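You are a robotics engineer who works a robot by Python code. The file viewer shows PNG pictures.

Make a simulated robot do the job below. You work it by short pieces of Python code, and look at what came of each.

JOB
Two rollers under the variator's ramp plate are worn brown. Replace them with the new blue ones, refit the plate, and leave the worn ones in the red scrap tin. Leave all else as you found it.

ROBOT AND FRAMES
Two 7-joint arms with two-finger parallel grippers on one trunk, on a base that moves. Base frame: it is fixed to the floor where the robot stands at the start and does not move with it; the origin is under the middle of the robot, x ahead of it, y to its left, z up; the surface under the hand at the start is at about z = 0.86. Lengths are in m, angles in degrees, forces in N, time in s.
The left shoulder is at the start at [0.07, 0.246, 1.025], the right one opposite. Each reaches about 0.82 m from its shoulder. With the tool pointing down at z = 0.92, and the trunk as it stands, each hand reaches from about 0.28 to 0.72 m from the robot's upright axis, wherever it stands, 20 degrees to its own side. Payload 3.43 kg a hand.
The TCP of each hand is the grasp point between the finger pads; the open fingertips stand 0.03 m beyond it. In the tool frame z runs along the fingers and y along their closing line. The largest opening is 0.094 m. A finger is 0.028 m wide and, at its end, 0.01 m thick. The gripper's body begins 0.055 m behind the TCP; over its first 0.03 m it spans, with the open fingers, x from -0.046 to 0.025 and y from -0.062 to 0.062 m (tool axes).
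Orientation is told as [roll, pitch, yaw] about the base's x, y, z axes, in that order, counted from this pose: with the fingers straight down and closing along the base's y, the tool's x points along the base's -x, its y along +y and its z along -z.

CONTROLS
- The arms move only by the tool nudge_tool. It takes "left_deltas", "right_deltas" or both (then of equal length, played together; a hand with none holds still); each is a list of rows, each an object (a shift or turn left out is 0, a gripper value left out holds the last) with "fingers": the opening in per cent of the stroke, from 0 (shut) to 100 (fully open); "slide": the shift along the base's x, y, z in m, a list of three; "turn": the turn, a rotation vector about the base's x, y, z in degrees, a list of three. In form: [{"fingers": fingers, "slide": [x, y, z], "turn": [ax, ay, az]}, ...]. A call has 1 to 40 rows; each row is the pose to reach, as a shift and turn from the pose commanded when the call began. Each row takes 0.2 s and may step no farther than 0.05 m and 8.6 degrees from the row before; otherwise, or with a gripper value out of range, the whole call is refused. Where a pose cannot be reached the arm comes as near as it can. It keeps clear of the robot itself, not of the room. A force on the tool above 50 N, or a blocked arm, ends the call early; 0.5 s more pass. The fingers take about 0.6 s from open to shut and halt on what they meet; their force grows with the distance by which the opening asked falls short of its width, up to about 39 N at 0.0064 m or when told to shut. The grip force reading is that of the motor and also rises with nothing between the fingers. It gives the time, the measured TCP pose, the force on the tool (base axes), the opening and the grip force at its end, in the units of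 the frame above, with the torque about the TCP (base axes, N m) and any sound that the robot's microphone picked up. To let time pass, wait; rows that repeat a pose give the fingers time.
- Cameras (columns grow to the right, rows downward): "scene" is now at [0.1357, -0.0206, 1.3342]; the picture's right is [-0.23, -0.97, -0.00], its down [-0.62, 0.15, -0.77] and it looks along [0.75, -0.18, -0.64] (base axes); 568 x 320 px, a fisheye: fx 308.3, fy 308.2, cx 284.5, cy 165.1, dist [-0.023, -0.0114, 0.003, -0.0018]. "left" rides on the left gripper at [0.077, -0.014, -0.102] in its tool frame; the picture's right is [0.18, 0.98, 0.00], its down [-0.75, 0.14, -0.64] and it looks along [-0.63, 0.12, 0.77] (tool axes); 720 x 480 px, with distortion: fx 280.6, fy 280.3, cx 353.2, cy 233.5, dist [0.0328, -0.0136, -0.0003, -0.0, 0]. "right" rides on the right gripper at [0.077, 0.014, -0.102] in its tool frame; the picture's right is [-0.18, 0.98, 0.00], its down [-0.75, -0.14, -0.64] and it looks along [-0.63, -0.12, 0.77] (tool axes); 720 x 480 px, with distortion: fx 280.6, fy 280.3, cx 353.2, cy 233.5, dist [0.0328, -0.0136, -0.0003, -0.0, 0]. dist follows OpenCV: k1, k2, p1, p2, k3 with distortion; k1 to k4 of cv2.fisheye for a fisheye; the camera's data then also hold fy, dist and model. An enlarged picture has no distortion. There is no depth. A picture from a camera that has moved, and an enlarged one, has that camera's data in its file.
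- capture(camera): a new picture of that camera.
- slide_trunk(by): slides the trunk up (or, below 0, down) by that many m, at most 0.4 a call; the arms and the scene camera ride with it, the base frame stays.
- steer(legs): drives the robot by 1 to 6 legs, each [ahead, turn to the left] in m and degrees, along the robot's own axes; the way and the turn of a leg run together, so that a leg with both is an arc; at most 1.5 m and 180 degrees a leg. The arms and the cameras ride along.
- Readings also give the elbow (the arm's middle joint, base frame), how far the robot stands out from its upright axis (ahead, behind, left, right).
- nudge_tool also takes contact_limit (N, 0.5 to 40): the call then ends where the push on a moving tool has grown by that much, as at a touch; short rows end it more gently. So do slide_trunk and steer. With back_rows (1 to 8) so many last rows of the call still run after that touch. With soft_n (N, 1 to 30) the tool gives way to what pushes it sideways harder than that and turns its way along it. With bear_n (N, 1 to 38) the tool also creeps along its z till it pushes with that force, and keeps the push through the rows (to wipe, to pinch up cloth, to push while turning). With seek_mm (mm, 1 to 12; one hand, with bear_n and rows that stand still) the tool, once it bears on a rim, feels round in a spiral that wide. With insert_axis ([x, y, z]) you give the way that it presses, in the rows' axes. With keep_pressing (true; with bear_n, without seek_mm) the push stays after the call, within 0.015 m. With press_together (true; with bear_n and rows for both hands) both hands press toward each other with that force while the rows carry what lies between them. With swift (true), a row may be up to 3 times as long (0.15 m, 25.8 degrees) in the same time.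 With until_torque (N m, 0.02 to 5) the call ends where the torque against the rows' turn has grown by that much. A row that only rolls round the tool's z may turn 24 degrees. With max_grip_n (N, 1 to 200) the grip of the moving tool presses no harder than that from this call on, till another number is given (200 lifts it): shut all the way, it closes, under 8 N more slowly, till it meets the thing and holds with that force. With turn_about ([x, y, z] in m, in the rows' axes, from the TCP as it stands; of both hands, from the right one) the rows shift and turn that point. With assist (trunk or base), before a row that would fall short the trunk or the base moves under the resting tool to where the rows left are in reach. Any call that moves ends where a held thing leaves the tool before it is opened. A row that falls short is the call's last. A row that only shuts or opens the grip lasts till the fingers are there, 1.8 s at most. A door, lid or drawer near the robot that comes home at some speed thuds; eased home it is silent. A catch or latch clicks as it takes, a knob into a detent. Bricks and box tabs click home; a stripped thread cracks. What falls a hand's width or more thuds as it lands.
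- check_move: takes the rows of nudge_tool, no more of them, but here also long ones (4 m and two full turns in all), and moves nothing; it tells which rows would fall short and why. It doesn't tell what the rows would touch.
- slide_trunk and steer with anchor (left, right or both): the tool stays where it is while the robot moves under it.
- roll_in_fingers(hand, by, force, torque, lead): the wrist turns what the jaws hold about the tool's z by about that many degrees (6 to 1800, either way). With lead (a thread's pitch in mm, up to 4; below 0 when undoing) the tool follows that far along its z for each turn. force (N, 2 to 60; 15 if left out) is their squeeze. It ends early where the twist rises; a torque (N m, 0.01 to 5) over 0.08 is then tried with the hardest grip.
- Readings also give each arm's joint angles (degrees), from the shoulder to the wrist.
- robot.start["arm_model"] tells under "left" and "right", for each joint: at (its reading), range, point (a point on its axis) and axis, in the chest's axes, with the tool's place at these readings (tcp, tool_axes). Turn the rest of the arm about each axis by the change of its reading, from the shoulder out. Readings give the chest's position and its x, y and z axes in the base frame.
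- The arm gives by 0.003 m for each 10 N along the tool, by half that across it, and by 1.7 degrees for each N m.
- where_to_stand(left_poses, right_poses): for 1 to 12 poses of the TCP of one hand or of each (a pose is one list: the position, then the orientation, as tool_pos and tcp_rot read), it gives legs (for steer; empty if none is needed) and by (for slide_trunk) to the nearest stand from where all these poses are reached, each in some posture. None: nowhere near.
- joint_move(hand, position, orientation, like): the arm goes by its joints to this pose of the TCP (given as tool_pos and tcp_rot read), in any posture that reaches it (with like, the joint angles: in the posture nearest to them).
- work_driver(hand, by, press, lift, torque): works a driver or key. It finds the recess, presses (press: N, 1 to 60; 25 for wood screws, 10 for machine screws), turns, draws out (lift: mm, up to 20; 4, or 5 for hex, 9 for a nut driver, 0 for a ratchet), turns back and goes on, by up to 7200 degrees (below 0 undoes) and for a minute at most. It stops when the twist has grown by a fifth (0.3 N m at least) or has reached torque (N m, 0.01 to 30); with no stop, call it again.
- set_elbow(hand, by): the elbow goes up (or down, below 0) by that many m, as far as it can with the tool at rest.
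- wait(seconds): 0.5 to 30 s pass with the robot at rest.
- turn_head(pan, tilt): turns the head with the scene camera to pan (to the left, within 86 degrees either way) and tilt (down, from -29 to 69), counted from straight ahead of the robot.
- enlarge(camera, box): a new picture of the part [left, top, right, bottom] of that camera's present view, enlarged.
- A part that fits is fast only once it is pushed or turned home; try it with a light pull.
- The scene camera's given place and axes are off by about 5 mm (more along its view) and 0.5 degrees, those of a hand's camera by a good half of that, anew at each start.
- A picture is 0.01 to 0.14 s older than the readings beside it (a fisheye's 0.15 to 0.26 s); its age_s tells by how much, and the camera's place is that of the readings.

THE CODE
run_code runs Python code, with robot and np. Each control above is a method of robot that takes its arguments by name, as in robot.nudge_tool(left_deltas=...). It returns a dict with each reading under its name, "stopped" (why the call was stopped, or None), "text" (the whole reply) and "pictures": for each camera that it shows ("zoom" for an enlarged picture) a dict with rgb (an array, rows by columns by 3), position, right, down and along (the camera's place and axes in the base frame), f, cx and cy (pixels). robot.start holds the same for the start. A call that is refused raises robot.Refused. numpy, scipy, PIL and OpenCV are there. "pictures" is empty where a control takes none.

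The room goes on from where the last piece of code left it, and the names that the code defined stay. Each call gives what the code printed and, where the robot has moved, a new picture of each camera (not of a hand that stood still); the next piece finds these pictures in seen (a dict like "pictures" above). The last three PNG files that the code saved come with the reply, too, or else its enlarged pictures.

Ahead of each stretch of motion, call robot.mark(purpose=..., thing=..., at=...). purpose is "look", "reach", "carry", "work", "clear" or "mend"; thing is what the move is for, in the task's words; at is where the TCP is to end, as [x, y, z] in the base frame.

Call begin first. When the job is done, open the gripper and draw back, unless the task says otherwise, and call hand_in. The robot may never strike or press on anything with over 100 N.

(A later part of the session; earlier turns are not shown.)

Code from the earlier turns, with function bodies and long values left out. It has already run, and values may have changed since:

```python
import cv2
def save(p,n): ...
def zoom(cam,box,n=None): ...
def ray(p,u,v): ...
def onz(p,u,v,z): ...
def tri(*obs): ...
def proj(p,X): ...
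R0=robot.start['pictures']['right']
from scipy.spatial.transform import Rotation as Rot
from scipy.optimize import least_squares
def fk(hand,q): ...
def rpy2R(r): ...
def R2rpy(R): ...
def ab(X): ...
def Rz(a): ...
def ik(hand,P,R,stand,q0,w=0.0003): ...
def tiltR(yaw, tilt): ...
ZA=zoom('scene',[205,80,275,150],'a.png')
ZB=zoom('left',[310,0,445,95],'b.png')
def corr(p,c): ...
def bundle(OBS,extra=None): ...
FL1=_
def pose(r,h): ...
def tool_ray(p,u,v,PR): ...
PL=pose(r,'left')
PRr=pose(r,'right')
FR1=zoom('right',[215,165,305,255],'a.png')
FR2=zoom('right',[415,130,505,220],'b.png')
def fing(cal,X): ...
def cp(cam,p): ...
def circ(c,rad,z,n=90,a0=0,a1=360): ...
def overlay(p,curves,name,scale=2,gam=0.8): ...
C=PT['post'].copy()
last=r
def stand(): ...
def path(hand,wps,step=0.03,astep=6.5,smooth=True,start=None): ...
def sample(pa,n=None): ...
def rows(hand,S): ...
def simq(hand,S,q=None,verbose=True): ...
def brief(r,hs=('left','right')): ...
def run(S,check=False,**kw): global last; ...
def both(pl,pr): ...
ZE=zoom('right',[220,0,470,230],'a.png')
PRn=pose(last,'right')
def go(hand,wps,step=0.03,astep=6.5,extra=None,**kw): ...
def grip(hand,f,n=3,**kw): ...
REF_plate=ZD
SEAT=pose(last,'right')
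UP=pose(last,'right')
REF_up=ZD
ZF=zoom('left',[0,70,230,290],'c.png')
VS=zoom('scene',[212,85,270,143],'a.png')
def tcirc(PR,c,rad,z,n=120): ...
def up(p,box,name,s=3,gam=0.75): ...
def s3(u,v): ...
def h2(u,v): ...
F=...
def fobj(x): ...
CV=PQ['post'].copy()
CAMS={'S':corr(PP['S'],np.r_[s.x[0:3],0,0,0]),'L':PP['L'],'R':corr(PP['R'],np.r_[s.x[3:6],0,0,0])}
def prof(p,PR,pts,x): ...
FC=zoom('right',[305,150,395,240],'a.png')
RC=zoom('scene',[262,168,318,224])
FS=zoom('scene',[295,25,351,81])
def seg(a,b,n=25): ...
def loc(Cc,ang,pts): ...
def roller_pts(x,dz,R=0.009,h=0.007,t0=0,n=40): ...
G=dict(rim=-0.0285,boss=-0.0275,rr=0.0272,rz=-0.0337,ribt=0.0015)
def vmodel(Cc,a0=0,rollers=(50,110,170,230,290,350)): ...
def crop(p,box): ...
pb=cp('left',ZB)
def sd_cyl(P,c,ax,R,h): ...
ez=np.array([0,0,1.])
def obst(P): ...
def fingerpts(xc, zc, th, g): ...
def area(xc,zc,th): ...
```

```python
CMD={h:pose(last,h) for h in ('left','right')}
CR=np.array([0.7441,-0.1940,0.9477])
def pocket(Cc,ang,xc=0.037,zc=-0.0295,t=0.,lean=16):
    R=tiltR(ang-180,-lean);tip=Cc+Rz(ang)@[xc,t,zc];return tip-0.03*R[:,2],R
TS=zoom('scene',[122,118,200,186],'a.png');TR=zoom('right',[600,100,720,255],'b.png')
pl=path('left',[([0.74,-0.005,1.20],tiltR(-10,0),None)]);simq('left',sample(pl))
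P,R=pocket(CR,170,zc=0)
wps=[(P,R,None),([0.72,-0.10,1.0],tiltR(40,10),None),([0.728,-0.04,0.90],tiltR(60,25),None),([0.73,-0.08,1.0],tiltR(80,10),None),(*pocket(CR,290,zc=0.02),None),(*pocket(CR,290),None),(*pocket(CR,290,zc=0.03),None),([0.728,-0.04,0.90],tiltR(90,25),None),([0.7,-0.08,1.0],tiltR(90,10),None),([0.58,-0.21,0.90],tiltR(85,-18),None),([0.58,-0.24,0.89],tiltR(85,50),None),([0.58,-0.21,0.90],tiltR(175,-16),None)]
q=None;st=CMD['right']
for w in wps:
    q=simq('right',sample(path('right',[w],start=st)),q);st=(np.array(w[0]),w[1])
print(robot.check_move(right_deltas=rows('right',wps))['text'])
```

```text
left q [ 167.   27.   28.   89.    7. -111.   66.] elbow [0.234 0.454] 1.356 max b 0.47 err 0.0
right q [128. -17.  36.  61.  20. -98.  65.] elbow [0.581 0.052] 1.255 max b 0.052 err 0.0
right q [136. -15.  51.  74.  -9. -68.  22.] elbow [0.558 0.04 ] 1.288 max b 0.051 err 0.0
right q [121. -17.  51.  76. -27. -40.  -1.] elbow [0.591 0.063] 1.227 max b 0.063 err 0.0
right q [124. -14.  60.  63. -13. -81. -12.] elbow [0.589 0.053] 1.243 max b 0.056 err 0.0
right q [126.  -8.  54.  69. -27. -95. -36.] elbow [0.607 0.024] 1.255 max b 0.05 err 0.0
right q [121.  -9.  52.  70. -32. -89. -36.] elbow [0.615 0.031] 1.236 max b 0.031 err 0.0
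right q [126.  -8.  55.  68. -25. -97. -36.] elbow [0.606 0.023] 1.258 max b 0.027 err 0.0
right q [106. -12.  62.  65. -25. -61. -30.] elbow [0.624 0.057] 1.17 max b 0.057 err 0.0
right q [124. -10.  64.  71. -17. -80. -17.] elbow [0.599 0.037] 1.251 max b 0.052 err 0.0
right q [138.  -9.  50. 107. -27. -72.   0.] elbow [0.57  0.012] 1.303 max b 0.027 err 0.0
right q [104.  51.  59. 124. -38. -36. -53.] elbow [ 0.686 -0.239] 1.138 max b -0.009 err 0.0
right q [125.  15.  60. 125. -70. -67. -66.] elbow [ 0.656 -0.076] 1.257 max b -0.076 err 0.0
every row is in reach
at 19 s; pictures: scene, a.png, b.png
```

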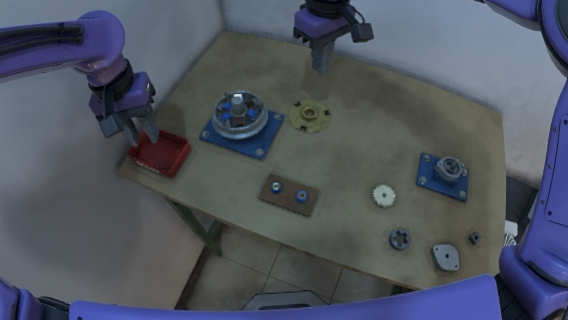

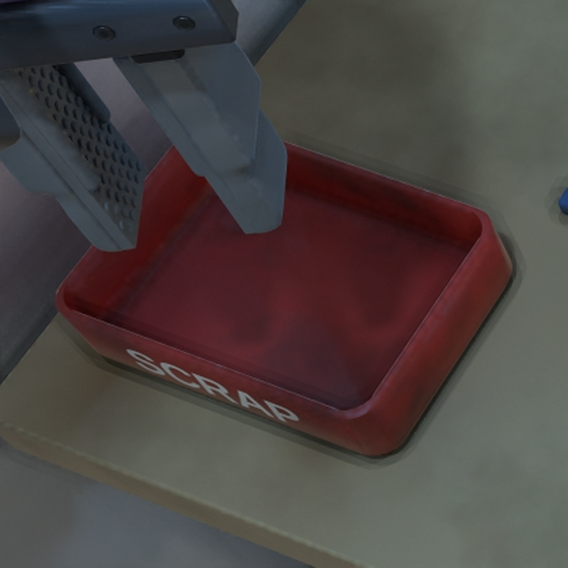

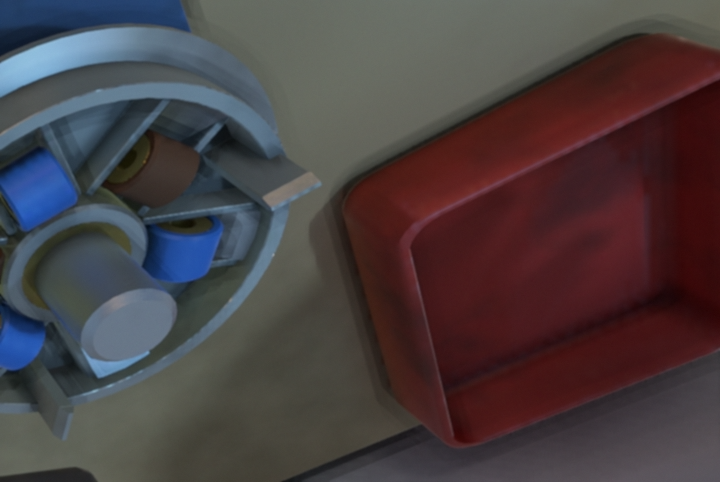

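```python
P,R=pocket(CR,170,zc=-0.002,t=0.0008)
pl=path('left',[([0.74,-0.008,1.20],tiltR(-10,0),None)])
pr=path('right',[([0.713,-0.23,1.012],tiltR(-4,-12),18.1),(P+[0,0,0.018],R,18.1),(P,R,18.1,0.012)])
S=both(pl,pr);run(S,check=True)
robot.mark(purpose='reach',thing='worn roller',at=[float(x) for x in pocket(CR,170)[0]])
r=run(S)
H1=zoom('right',[275,95,435,235]);up(H1,(0,0,720,482),'a.png',2);HS=zoom('scene',[212,85,270,143],'b.png')
```

```text
every row is in reach
t 21.0 stopped None chest z 1.1047
left [0.7382, -0.009, 1.1997] [0.1, -0.1, -10.2] F [0.5, 0.0, 0.2] M [-0.04, 0.0, 0.0] w 0.0281 0.0 q [169.3, 21.7, 22.5, 89.2, 10.5, -108.1, 59.9] elbow [0.239 0.43 ] 1.3706
right [0.7157, -0.1904, 0.9732] [0.3, 15.8, -9.8] F [-0.3, -0.1, 1.0] M [-0.01, -0.03, 0.0] w 0.0169 0.0 q [127.9, -15.1, 37.5, 62.5, 17.2, -96.9, 65.2] elbow [0.586 0.044] 1.2543
  > left joints allow a turn about the tool's z of: [300.0, -110.0]
  > right joints allow a turn about the tool's z of: [20.0, -300.0]
at 21 s; pictures: scene, right, left, a.png, b.png
```

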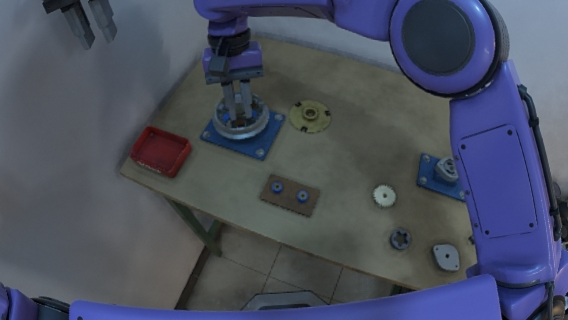

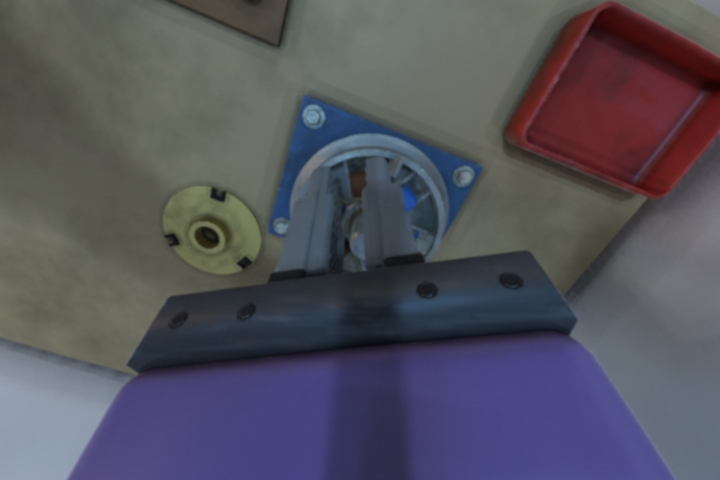

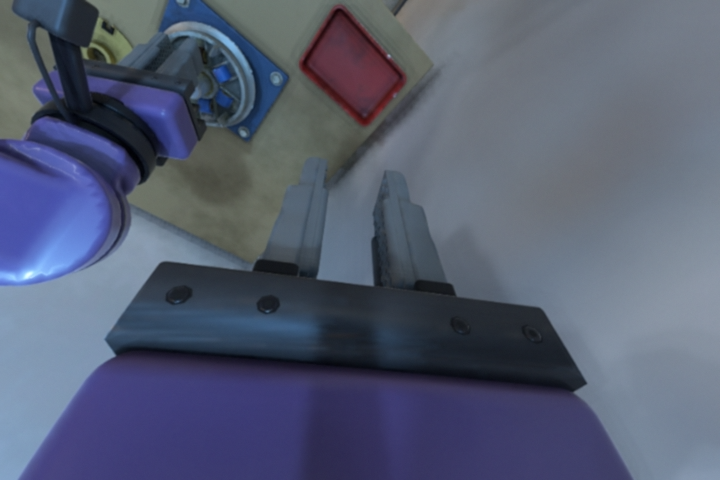

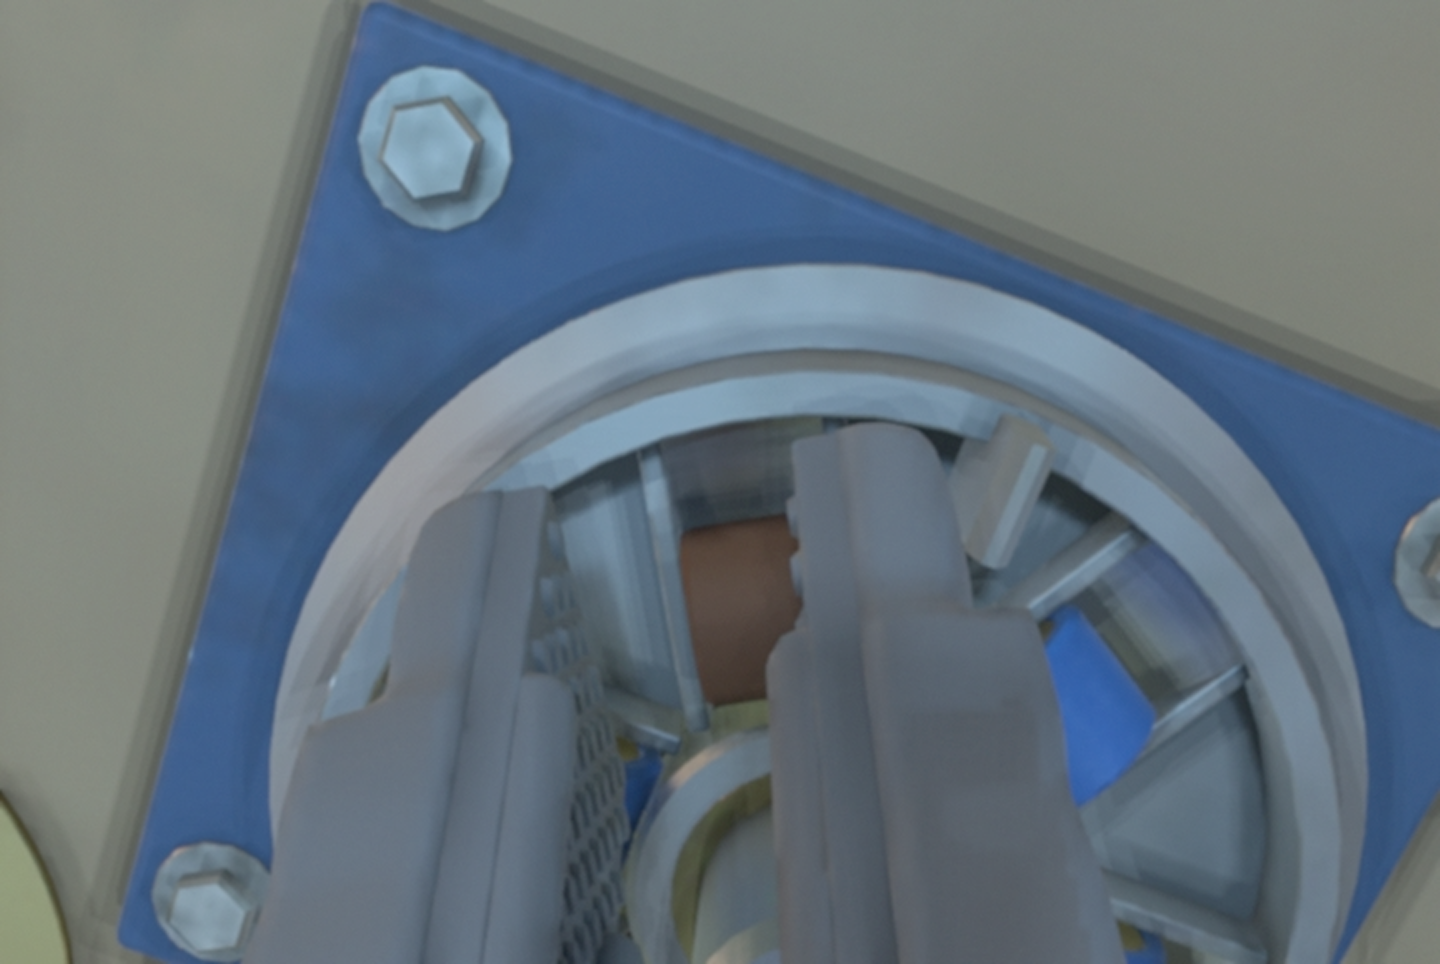

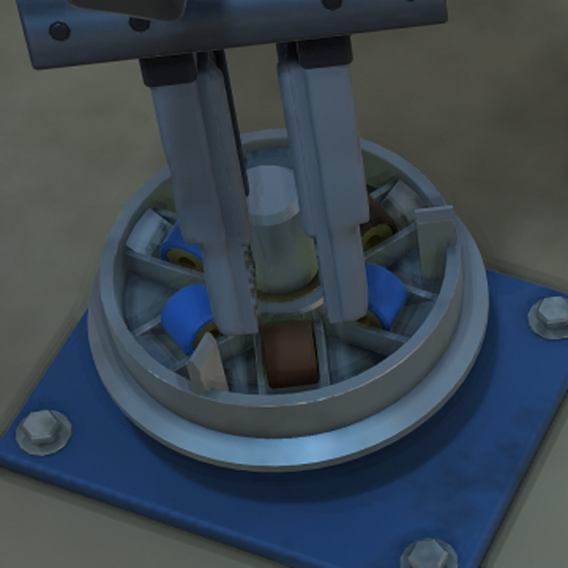

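```python
def cdir(p,u,v):
    d=np.array([(u-p['cx'])/p['f'],(v-p['cy'])/p['f'],1.]);return d/np.linalg.norm(d)
# fixed camera-in-tool for the right hand
Ts=[]
for p,PR_ in ((R0,pose(robot.start,'right')),(FR1,PRr),(ZE,PRn),(REF_plate,SEAT),(REF_up,UP),(H1,pose(last,'right'))):
    q=cp('right',p);Ts.append((PR_[1].T@(q['position']-PR_[0]),PR_[1].T@np.array([q['right'],q['down'],q['along']]).T))
t0=np.mean([t[0] for t in Ts],0);Rm=Rot.from_matrix(np.array([t[1] for t in Ts])).mean().as_matrix();print(t0,np.std([t[0] for t in Ts],0))
FT=[(FR1,357,70,1,-1,.094),(FR1,454,287,-1,-1,.094),(FR2,269,84,1,1,.094),(FR2,265,343,-1,1,.094),(REF_up,*h2(491,417),1,-1,.0309),(REF_up,*h2(822,354),1,1,.0309),(H1,*h2(549,486),1,-1,.0169),(H1,*h2(792,442),1,1,.0169)]
def ff(x):
    t=t0+x[:3];R=Rm@Rot.from_rotvec(np.radians(x[3:6])).as_matrix();res=list(x[:3]/0.001)+list(x[3:6]/0.15)+[(x[6]-0.0008)/0.001]
    for p,u,v,sx,sy,w in FT: res+=list(np.cross(R@cdir(p,u,v),np.array([sx*0.014,sy*(w/2+x[6]),0.03])-t)/0.0002)
    return res
s=least_squares(ff,np.zeros(7),x_scale=[.001]*3+[.1]*3+[.001]);print(s.x,s.cost)
TC=(t0+s.x[:3],Rm@Rot.from_rotvec(np.radians(s.x[3:6])).as_matrix());PADO=s.x[6]
def handcam(p,P,R):
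    q=dict(p);q['position']=P+R@TC[0];q['right'],q['down'],q['along']=(R@TC[1]).T;return q
# refine the variator's own dimensions, bolts fixed at 96 x 126 mm
BO={'boltF':(-.048,-.063),'boltR':(.048,-.063),'boltL':(-.048,.063),'boltB':(.048,.063)}
def wpt(a,r_,t,dz): return Rz(a)@np.array([r_,t,dz])
def feat(n,m):
    if n in BO: return Rz(-40)@np.array([*BO[n],m[0]])
    if n=='post': return np.zeros(3)
    a=float(''.join(c for c in n if c.isdigit()))
    if n.startswith('rib'): return wpt(a,m[1] if n[-1]=='i' else m[2],0,m[3])
    sg={230:-1,290:-1,110:1,50:1,170:1}[int(a)]
    if n[0]=='h': return wpt(a,m[4],sg*m[5],m[6])
    if n[0]=='w': return wpt(a,m[7],sg*m[8],m[9])
views={k:(CAMS[k],{n:F[n][k] for n in F if k in F[n] and n!='w50o'}) for k in 'SLR'}
views['S'][1].update(boltL=(34,427),boltR=(549,311),boltF=(423,552));views['L'][1].update(boltB=h2(1325,868))
views['ZA']=(cp('scene',ZA),dict(post=(278,187),rib260i=(425,203),rib260o=(464,201),boltR=(563,306),boltL=(50,418),boltF=(440,548)))
views['ZB']=(cp('left',ZB),dict(post=(364,63),rib260i=(167,31),rib260o=(116,29),boltR=(8,57),boltL=(679,38),boltB=(413,404),rib20i=(422,267),rib20o=(436,319)))
views['ZE']=(cp('right',ZE),dict(post=(363,354),boltR=(146,206),boltL=(563,300)))
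views['ZF']=(cp('left',ZF),dict(boltF=(217,78),boltL=(568,304),rib260o=(104,357),rib260i=(139,364)))
views['H1']=(cp('right',H1),dict(boltF=h2(432,148),boltR=h2(209,910),rib140o=h2(1050,440),rib140i=h2(992,566),w170i=h2(700,728),w230i=h2(678,742)))
vk=list(views);m0=np.array([-0.077,0.0392,0.050,-0.015,0.0277,0.0068,-0.0342,0.0175,0.0088,-0.035])
def fm(x):
    m=x[:10];res=[]
    for i,k in enumerate(vk):
        p,ob=views[k];c=x[10+6*i:16+6*i];q=corr(p,c);res+=list(c[:3]/0.004)+list(c[3:]/0.2)
        for n,(u,v) in ob.items():
            o,d=ray(q,u,v);res+=list(np.cross(d,C+feat(n,m)-o)/0.00025)
    return res
s=least_squares(fm,np.r_[m0,np.zeros(6*len(vk))],x_scale=np.r_[[.001]*10,np.tile([.002]*3+[.2]*3,len(vk))],loss='soft_l1');M=s.x[:10];print(M*1000,s.cost)
VC={k:corr(views[k][0],s.x[10+6*i:16+6*i]) for i,k in enumerate(vk)}
def locate(p,P,R,picks,C0):
    q=handcam(p,P,R)
    def f(x):
        res=[x[3]/0.3]
        for n,(u,v) in picks.items():
            o,d=ray(q,u,v);res+=list(np.cross(d,x[:3]+Rz(x[3])@feat(n,M)-o)/0.00025)
        return res
    s=least_squares(f,np.r_[C0,0],x_scale=[.001]*3+[.1]);print('centre',s.x,'cost',round(s.cost,1));return q,s.x[:3],s.x[3]
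Pn,Rn=pose(last,'right');q,Cc,a0=locate(H1,Pn,Rn,views['H1'][1],CR)
def fmodel(P,R,w):
    o=[]
    for sy in (-1,1):
        for y in (w/2,w/2+0.0101):
            o+=[seg([0.014,sy*y,0.003],[0.014,sy*y,0.03],12),seg([0.014,sy*y,0.03],[-0.014,sy*y,0.03],12)]
    return (R@np.vstack(o).T).T+P
print('tip in pocket frame',Rz(-170-a0)@(Pn+0.03*Rn[:,2]-Cc))
overlay(q,vmodel(Cc,a0)+[fmodel(Pn,Rn,0.0169)],'a.png',2)
```

```text
[ 0.0773  0.0125 -0.1047] [0.0004 0.0009 0.0012]
[ 0.0001  0.0012  0.0006  0.0215  0.0283 -0.0099  0.0008] 5.235069742670289
[-77.3816  39.3392  50.0283 -14.8712  27.2409   6.7022 -33.6083  17.4868
   8.5859 -35.0293] 104.94765639470592
centre [ 0.7435 -0.1915  0.947  -0.5221] cost 4.6
tip in pocket frame [ 0.0357  0.0039 -0.0027]
at 21 s; pictures: a.png
```

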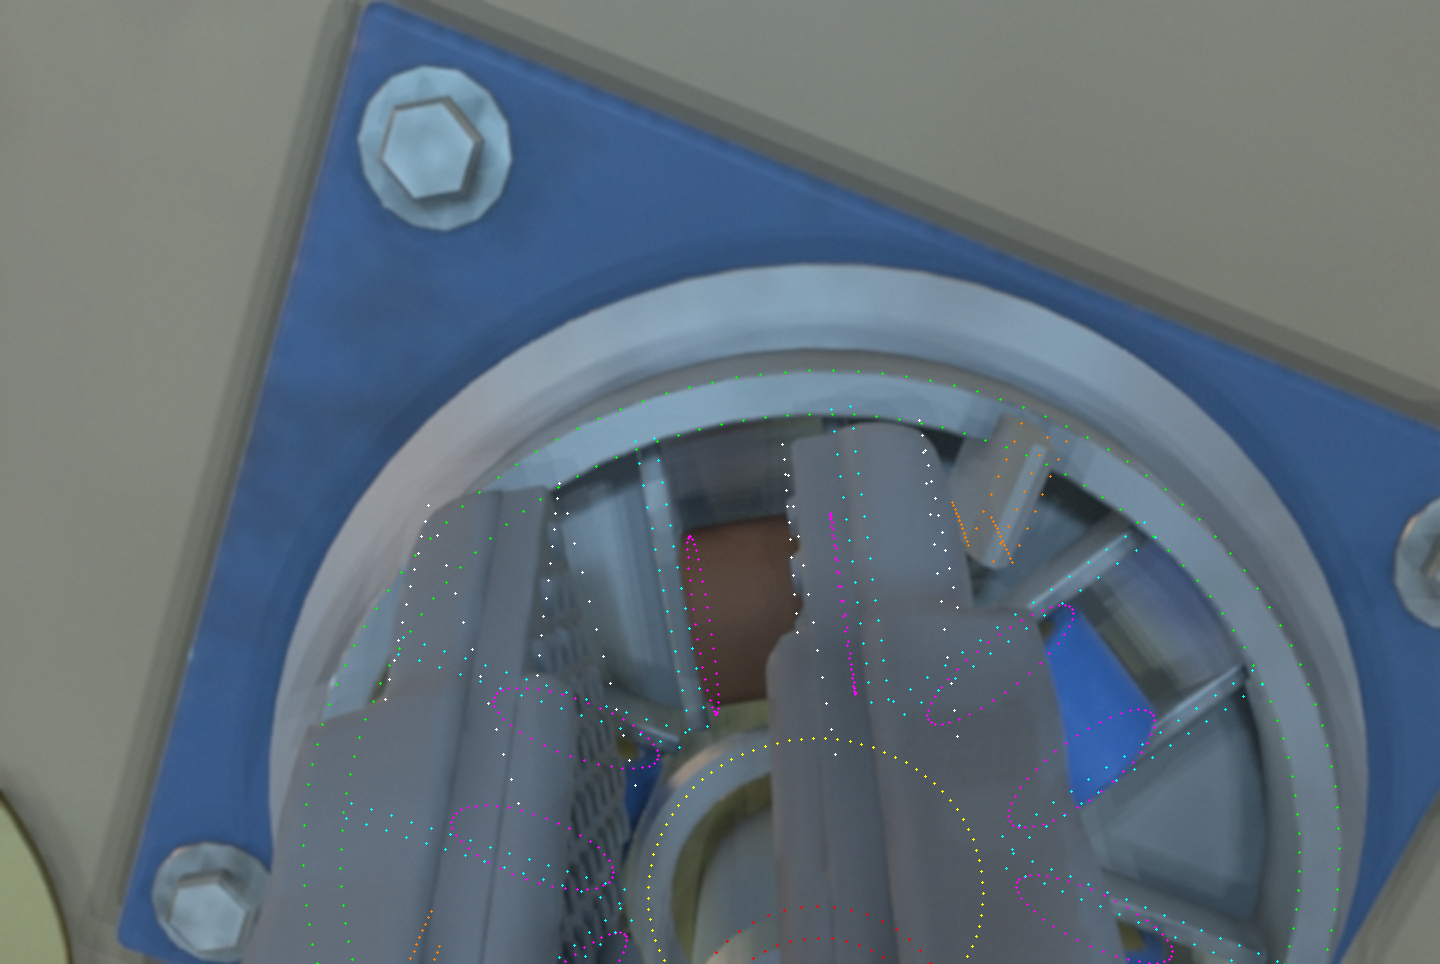

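```python
G.update(rr=0.0275,rz=-0.0338)
CMD['right']=(Pn,Rn)
P1,R1=pocket(Cc,170+a0,zc=-0.009,t=0.0014);P2,_=pocket(Cc,170+a0,zc=-0.0195,t=0.0014)
r=go('right',[(P1,R1,None),(P2,R1,None)],step=0.004,contact_limit=5)
H2=zoom('right',[275,95,435,235]);up(H2,(0,0,720,482),'a.png',2);HS=zoom('scene',[212,85,270,143]);up(HS,(130,200,450,440),'b.png',4)
```

```text
t 22.5 stopped None chest z 1.1041
right [0.7158, -0.1905, 0.9588] [-0.2, 15.8, -10.6] F [-1.2, 0.2, 0.5] M [0.0, 0.0, 0.0] w 0.0169 0.0 q [125.0, -14.1, 39.6, 62.6, 12.6, -95.6, 67.2] elbow [0.596 0.047] 1.2441
  > right joints allow a turn about the tool's z of: [40.0, -300.0]
at 22 s; pictures: scene, right, a.png, b.png
```

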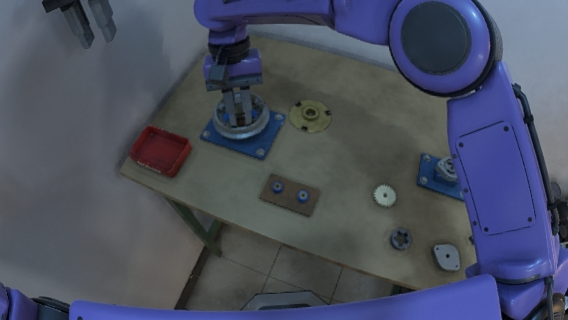

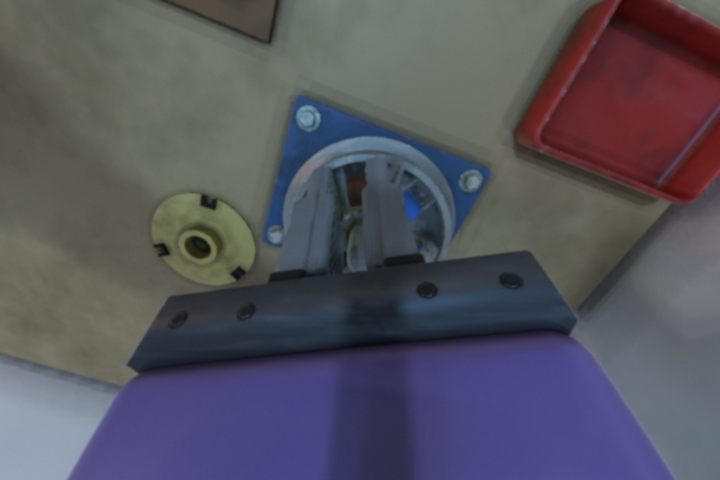

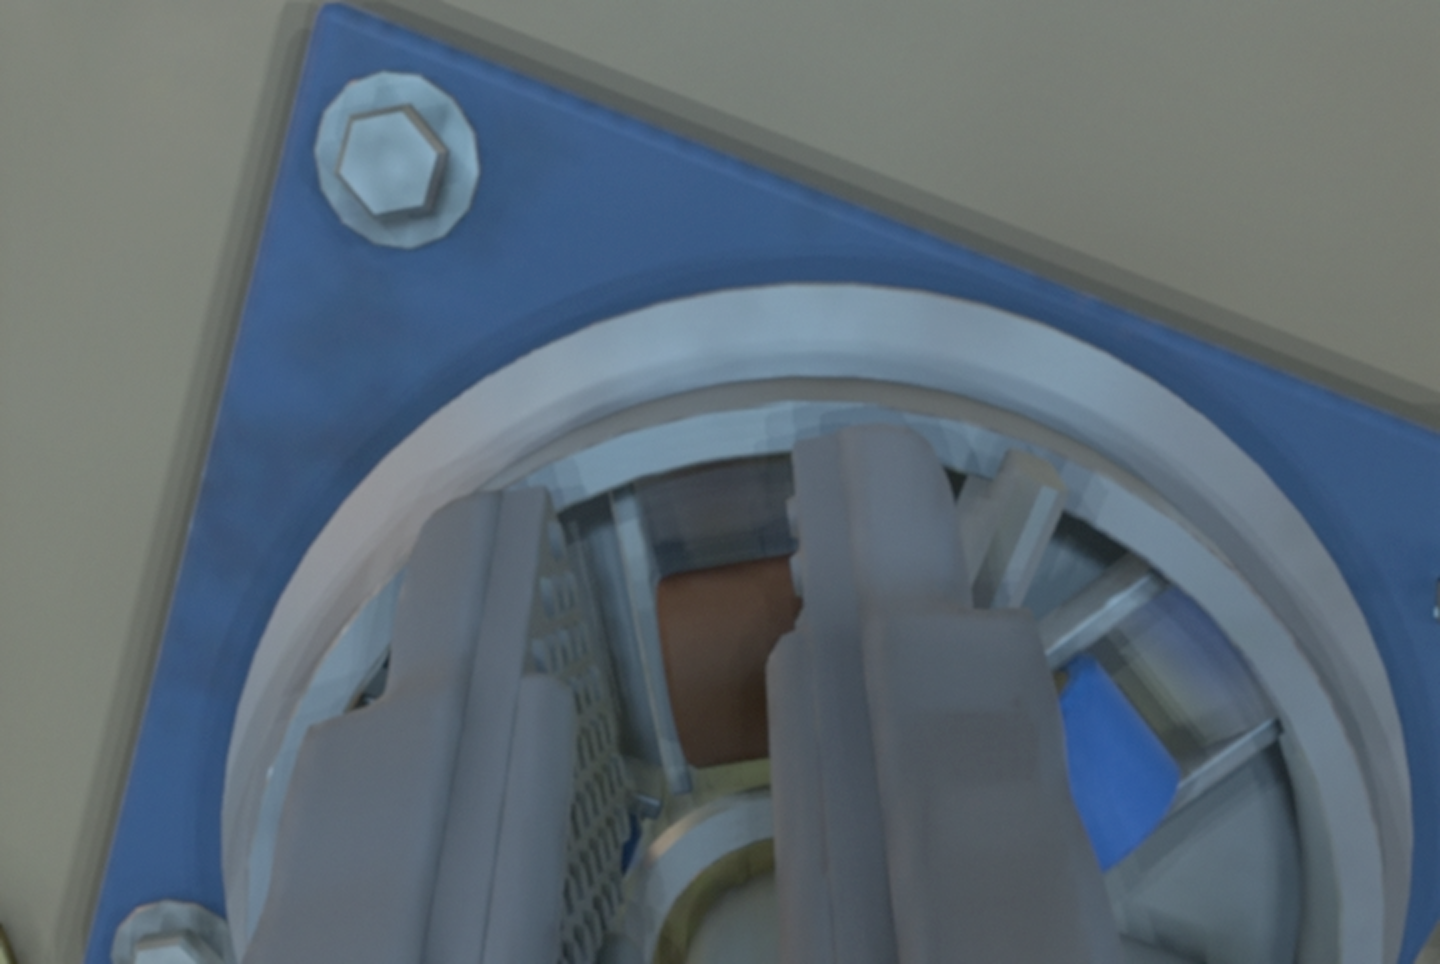

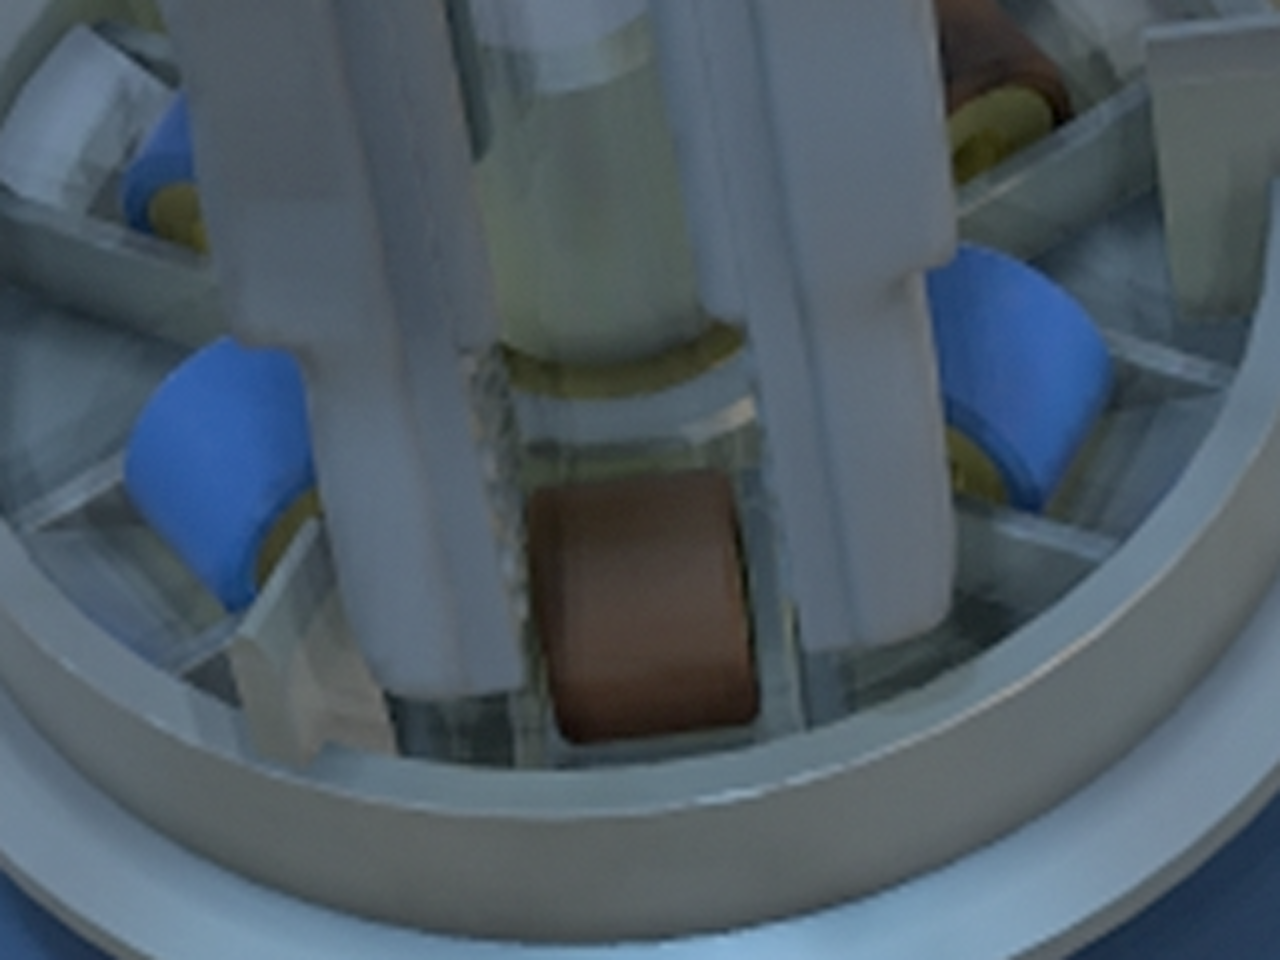

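```python
from scipy.ndimage import map_coordinates,gaussian_filter
def fmask(q,P,R,w,shape):
    m=np.zeros(shape[:2],np.uint8)
    for sy in (-1,1):
        for y0,y1,z0,z1 in ((w/2-0.001,w/2+0.012,0.0,0.031),(w/2-0.002,w/2+0.018,-0.06,0.004)):
            b=np.array([[x,sy*y,z] for x in (-.0155,.0155) for y in (y0,y1) for z in (z0,z1)])
            cv2.fillConvexPoly(m,cv2.convexHull(proj(q,(R@b.T).T+P).astype(np.int32)),1)
    b=np.array([[x,y,z] for x in (-.046,.027) for y in (-.064,.064) for z in (-.056,-.07)])
    cv2.fillConvexPoly(m,cv2.convexHull(proj(q,(R@b.T).T+P).astype(np.int32)),1)
    return m
def edges(q,X,T,win,mask=None,thr=1.2):
    g=gaussian_filter(q['rgb'].astype(float),(0.8,0.8,0));uv=proj(q,X);t=proj(q,X+T*1e-4)-uv;t/=np.linalg.norm(t,axis=1)[:,None];n=np.c_[-t[:,1],t[:,0]]
    ss=np.arange(-win,win+.01,.25);H,W=g.shape[:2];ok=(uv[:,0]>win+2)&(uv[:,0]<W-win-3)&(uv[:,1]>win+2)&(uv[:,1]<H-win-3);out=np.zeros_like(uv)
    for i in np.where(ok)[0]:
        if mask is not None and mask[int(uv[i,1]),int(uv[i,0])]: ok[i]=False;continue
        pr=0
        for k in (-2,0,2):
            pts=uv[i]+np.outer(ss,n[i])+k*t[i];pr=pr+np.stack([map_coordinates(g[...,c],[pts[:,1],pts[:,0]],order=1) for c in range(3)],1)/3
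        d=np.linalg.norm(gaussian_filter(np.gradient(pr,.25,axis=0),(2,0)),axis=1);j=d.argmax()
        if j in (0,len(ss)-1) or d[j]<thr: ok[i]=False;continue
        out[i]=uv[i]+ss[j]*n[i]
    return ok,out,n
def cXT(rad,z,n=180,c=(0,0)):
    t=np.linspace(0,2*np.pi,n,endpoint=False);return np.c_[c[0]+rad*np.cos(t),c[1]+rad*np.sin(t),np.full(n,z)],np.c_[-np.sin(t),np.cos(t),np.zeros(n)]
def vcurves(g):
    L=[cXT(g[0],g[2]),cXT(g[1],g[2])]
    for a in range(50,351,60):
        for sg in (-1,1):
            X=(Rz(a)@seg([0.039,sg*g[3],g[4]],[0.044,sg*g[3],g[4]],4).T).T;L.append((X,np.tile(Rz(a)[:,0],(4,1))))
    return np.vstack([l[0] for l in L[:2]]),np.vstack([l[1] for l in L[:2]])
GE=np.array([0.0468,0.0505,-0.029,0.0096,-0.035])
def locate2(p,P,R,w,picks,C0,a0=0,wins=(6,3)):
    q=handcam(p,P,R);mask=fmask(q,P,R,w,q['rgb'].shape);X,T=vcurves(GE);x=np.r_[C0,a0]
    def fp(x):
        res=[x[3]/0.4]
        for n,(u,v) in picks.items(): res+=list((proj(q,x[:3]+Rz(x[3])@feat(n,M))[0]-[u,v])/1.5)
        return res
    if len(picks)>2: x=least_squares(fp,x,x_scale=[.001]*3+[.1]).x;print('picks only',x)
    for win in wins:
        ok,e,n=edges(q,X+x[:3],T,win,mask)
        f=lambda x: np.r_[fp(x),((proj(q,X[ok]+x[:3])-e[ok])*n[ok]).sum(1)/2.0]
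        s=least_squares(f,x,x_scale=[.001]*3+[.1],loss='soft_l1');x=s.x
    print('with edges',x,'n',ok.sum(),'cost',round(s.cost,1));return q,x[:3],x[3]
Pn,Rn=pose(last,'right')
q,Cc,a0=locate2(H2,Pn,Rn,0.0169,dict(boltF=h2(391,162),rib140o=h2(1062,484),w170i=h2(682,787),w230i=h2(655,803)),Cc)
print('tip in pocket frame',Rz(-170-a0)@(Pn+0.03*Rn[:,2]-Cc))
overlay(q,vmodel(Cc,a0)+[fmodel(Pn,Rn,0.0169)],'a.png',2)
```

```text
picks only [ 0.7433 -0.193   0.9502 -0.5574]
with edges [ 0.7432 -0.1932  0.9513 -0.8413] n 95 cost 12.6
tip in pocket frame [ 0.0356  0.0027 -0.0214]
at 22 s; pictures: a.png
```

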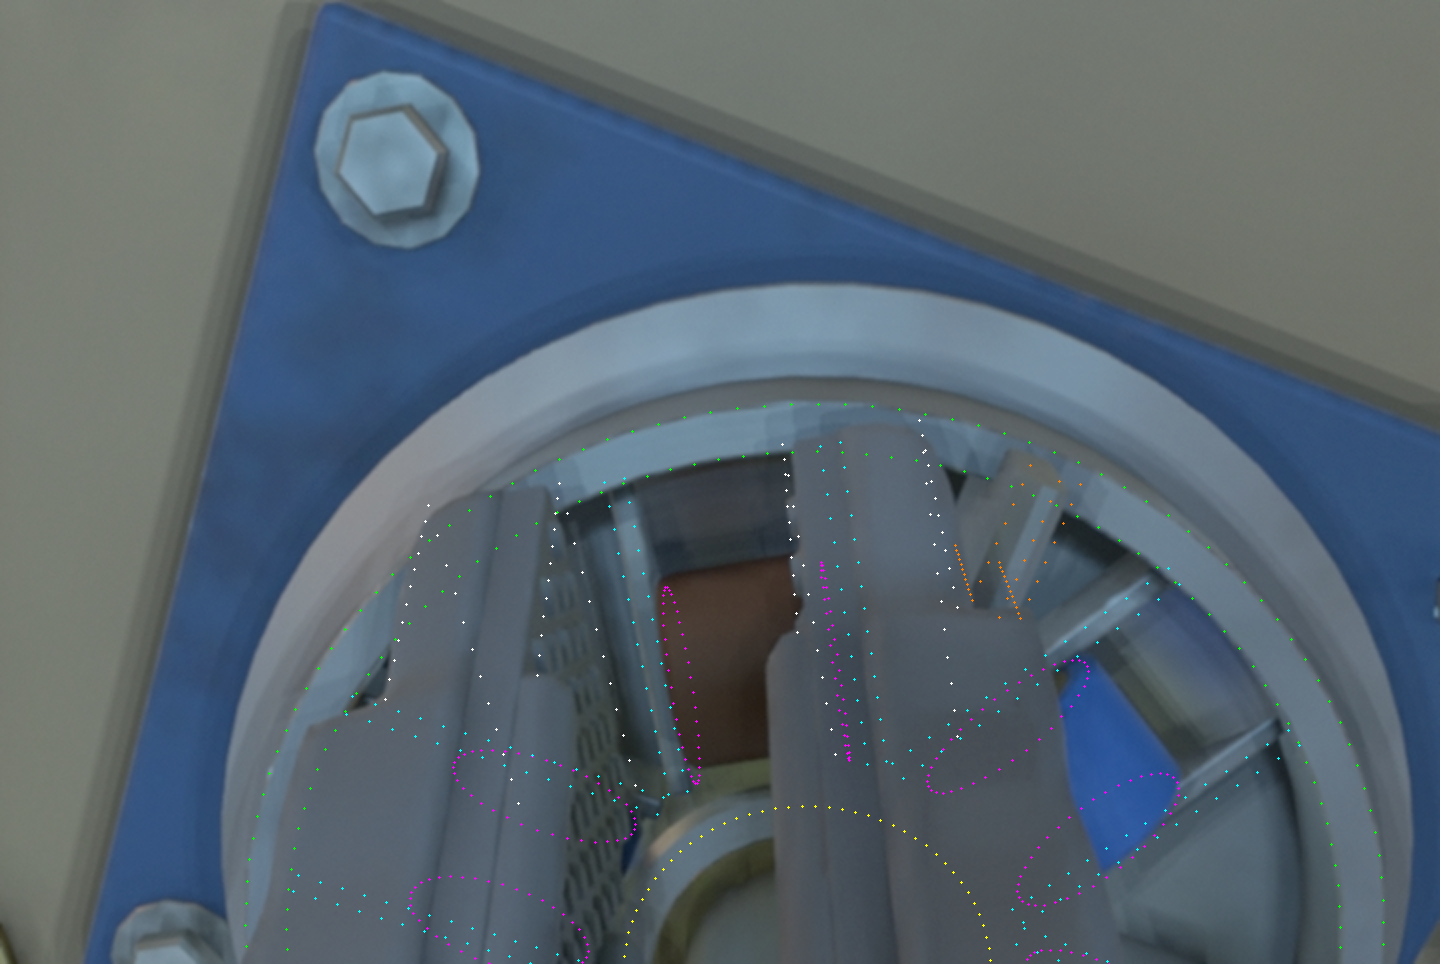

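```python
def s4(u,v): return (130+(u+.5)/4-.5,200+(v+.5)/4-.5)
def register(ref,new,boxes):
    sh=[]
    for (x0,y0,x1,y1) in boxes:
        a=cv2.cvtColor(ref['rgb'],cv2.COLOR_RGB2GRAY).astype(np.float32);b=cv2.cvtColor(new['rgb'],cv2.COLOR_RGB2GRAY).astype(np.float32)
        m=cv2.matchTemplate(b,a[y0:y1,x0:x1],cv2.TM_CCOEFF_NORMED);j,i=np.unravel_index(m.argmax(),m.shape)
        sub=lambda l,c,r_:0.5*(l-r_)/(l-2*c+r_)
        sh.append((i+sub(*m[j,i-1:i+2])-x0,j+sub(*m[j-1:j+2,i])-y0,m.max()))
    return np.array(sh)
sh=register(VS,HS,[(10,390,90,470),(400,195,490,300),(90,200,150,380),(200,400,400,480)]);print(sh)
qs=dict(VC['S']);qs['rgb']=HS['rgb'];qs['cx']+=sh[:,0].mean();qs['cy']+=sh[:,1].mean()
def onplane(q,u,v,ang,Cc,x):
    o,d=ray(q,u,v);o=Rz(-ang)@(o-Cc);d=Rz(-ang)@d;return o+d*(x-o[0])/d[0]
for nm,(u,v) in dict(padRib=(522,690),padOther=(805,652)).items(): print(nm,onplane(qs,*s4(u,v),170,C,0.0492))
for nm,(u,v) in dict(rolL=(532,530),rolR=(738,510)).items(): print(nm,onplane(qs,*s4(u,v),170,C,0.0235))
Pf,Rf=pocket(C,170,xc=0.0357,t=0.0022,zc=-0.0205)
overlay(crop(qs,(130,200,450,440)),vmodel(C)+[fmodel(Pf,Rf,0.0169)],'a.png',4)
```

```text
[[ 6.8607 -0.7475  0.9862]
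 [ 7.5328  0.0887  0.823 ]
 [ 7.618  -0.4268  0.9307]
 [ 7.0902 -0.2202  0.9957]]
padRib [ 0.0492 -0.0073 -0.0169]
padOther [ 0.0492  0.0116 -0.0166]
rolL [ 0.0235 -0.007  -0.0316]
rolR [ 0.0235  0.0073 -0.0322]
at 22 s; pictures: a.png
```

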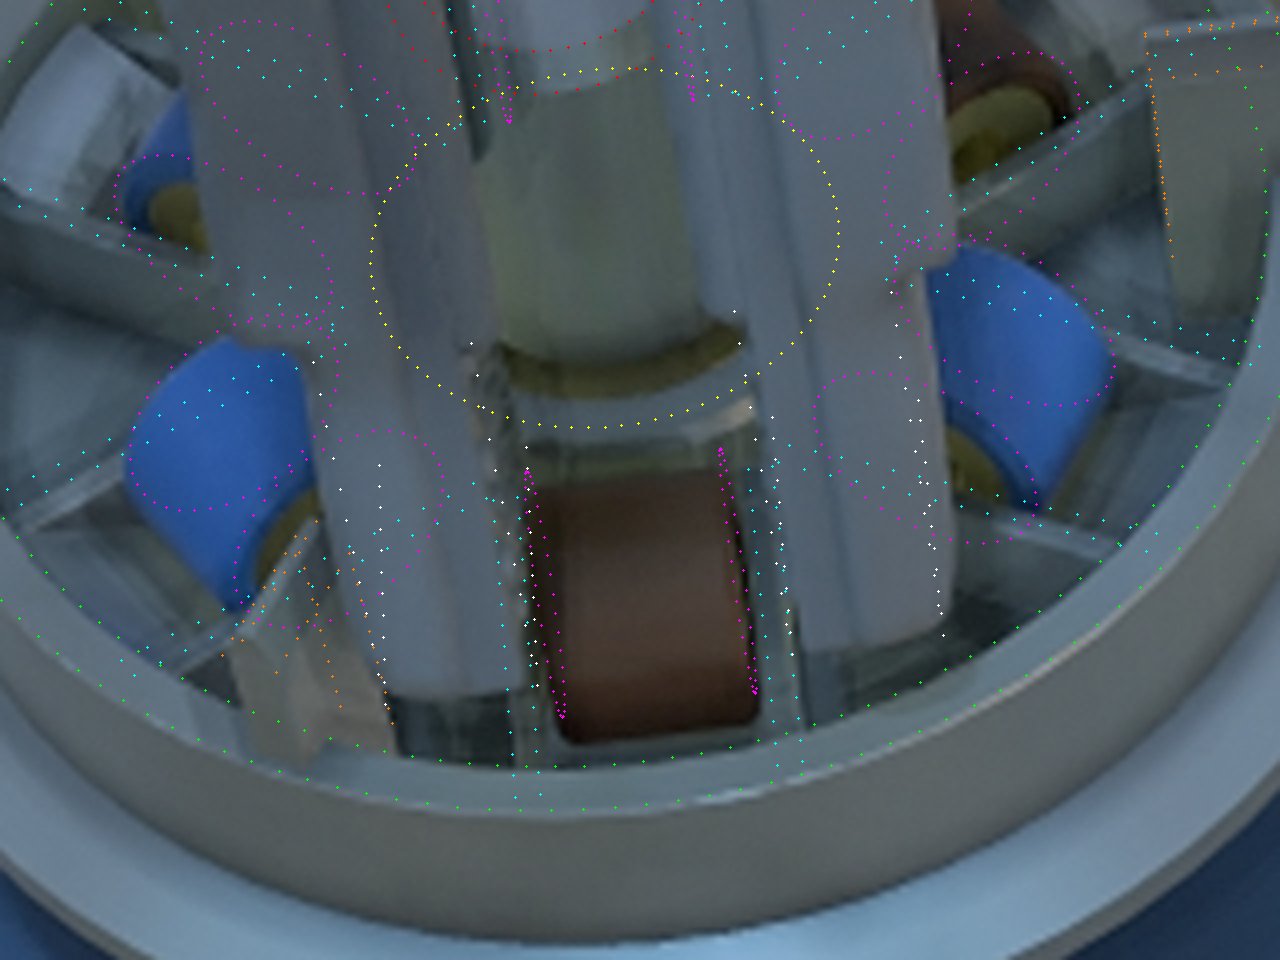

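```python
def step_local(ang,dx=0,dt=0,dz=0): return Rz(ang)@np.array([dx,dt,dz])
P,R=CMD['right']
r=go('right',[(P+step_local(170,0.0013,-0.0011,-0.001),R,None,0.001),(P+step_local(170,0.0014,-0.0011,-0.009),R,None)],step=0.0015,contact_limit=4)
H2=zoom('right',[275,95,435,235]);up(H2,(0,0,720,482),'a.png',2);HS=zoom('scene',[212,85,270,143]);up(HS,(130,200,450,440),'b.png',4)
```

```text
t 24.6 stopped None chest z 1.1041
right [0.7141, -0.188, 0.9485] [-0.2, 15.8, -10.6] F [0.5, -0.8, -0.1] M [0.01, -0.01, -0.02] w 0.0169 0.1 q [124.6, -14.4, 39.3, 63.3, 11.9, -93.9, 66.6] elbow [0.597 0.048] 1.2404
  > right joints allow a turn about the tool's z of: [30.0, -300.0]
at 25 s; pictures: scene, right, a.png, b.png
```

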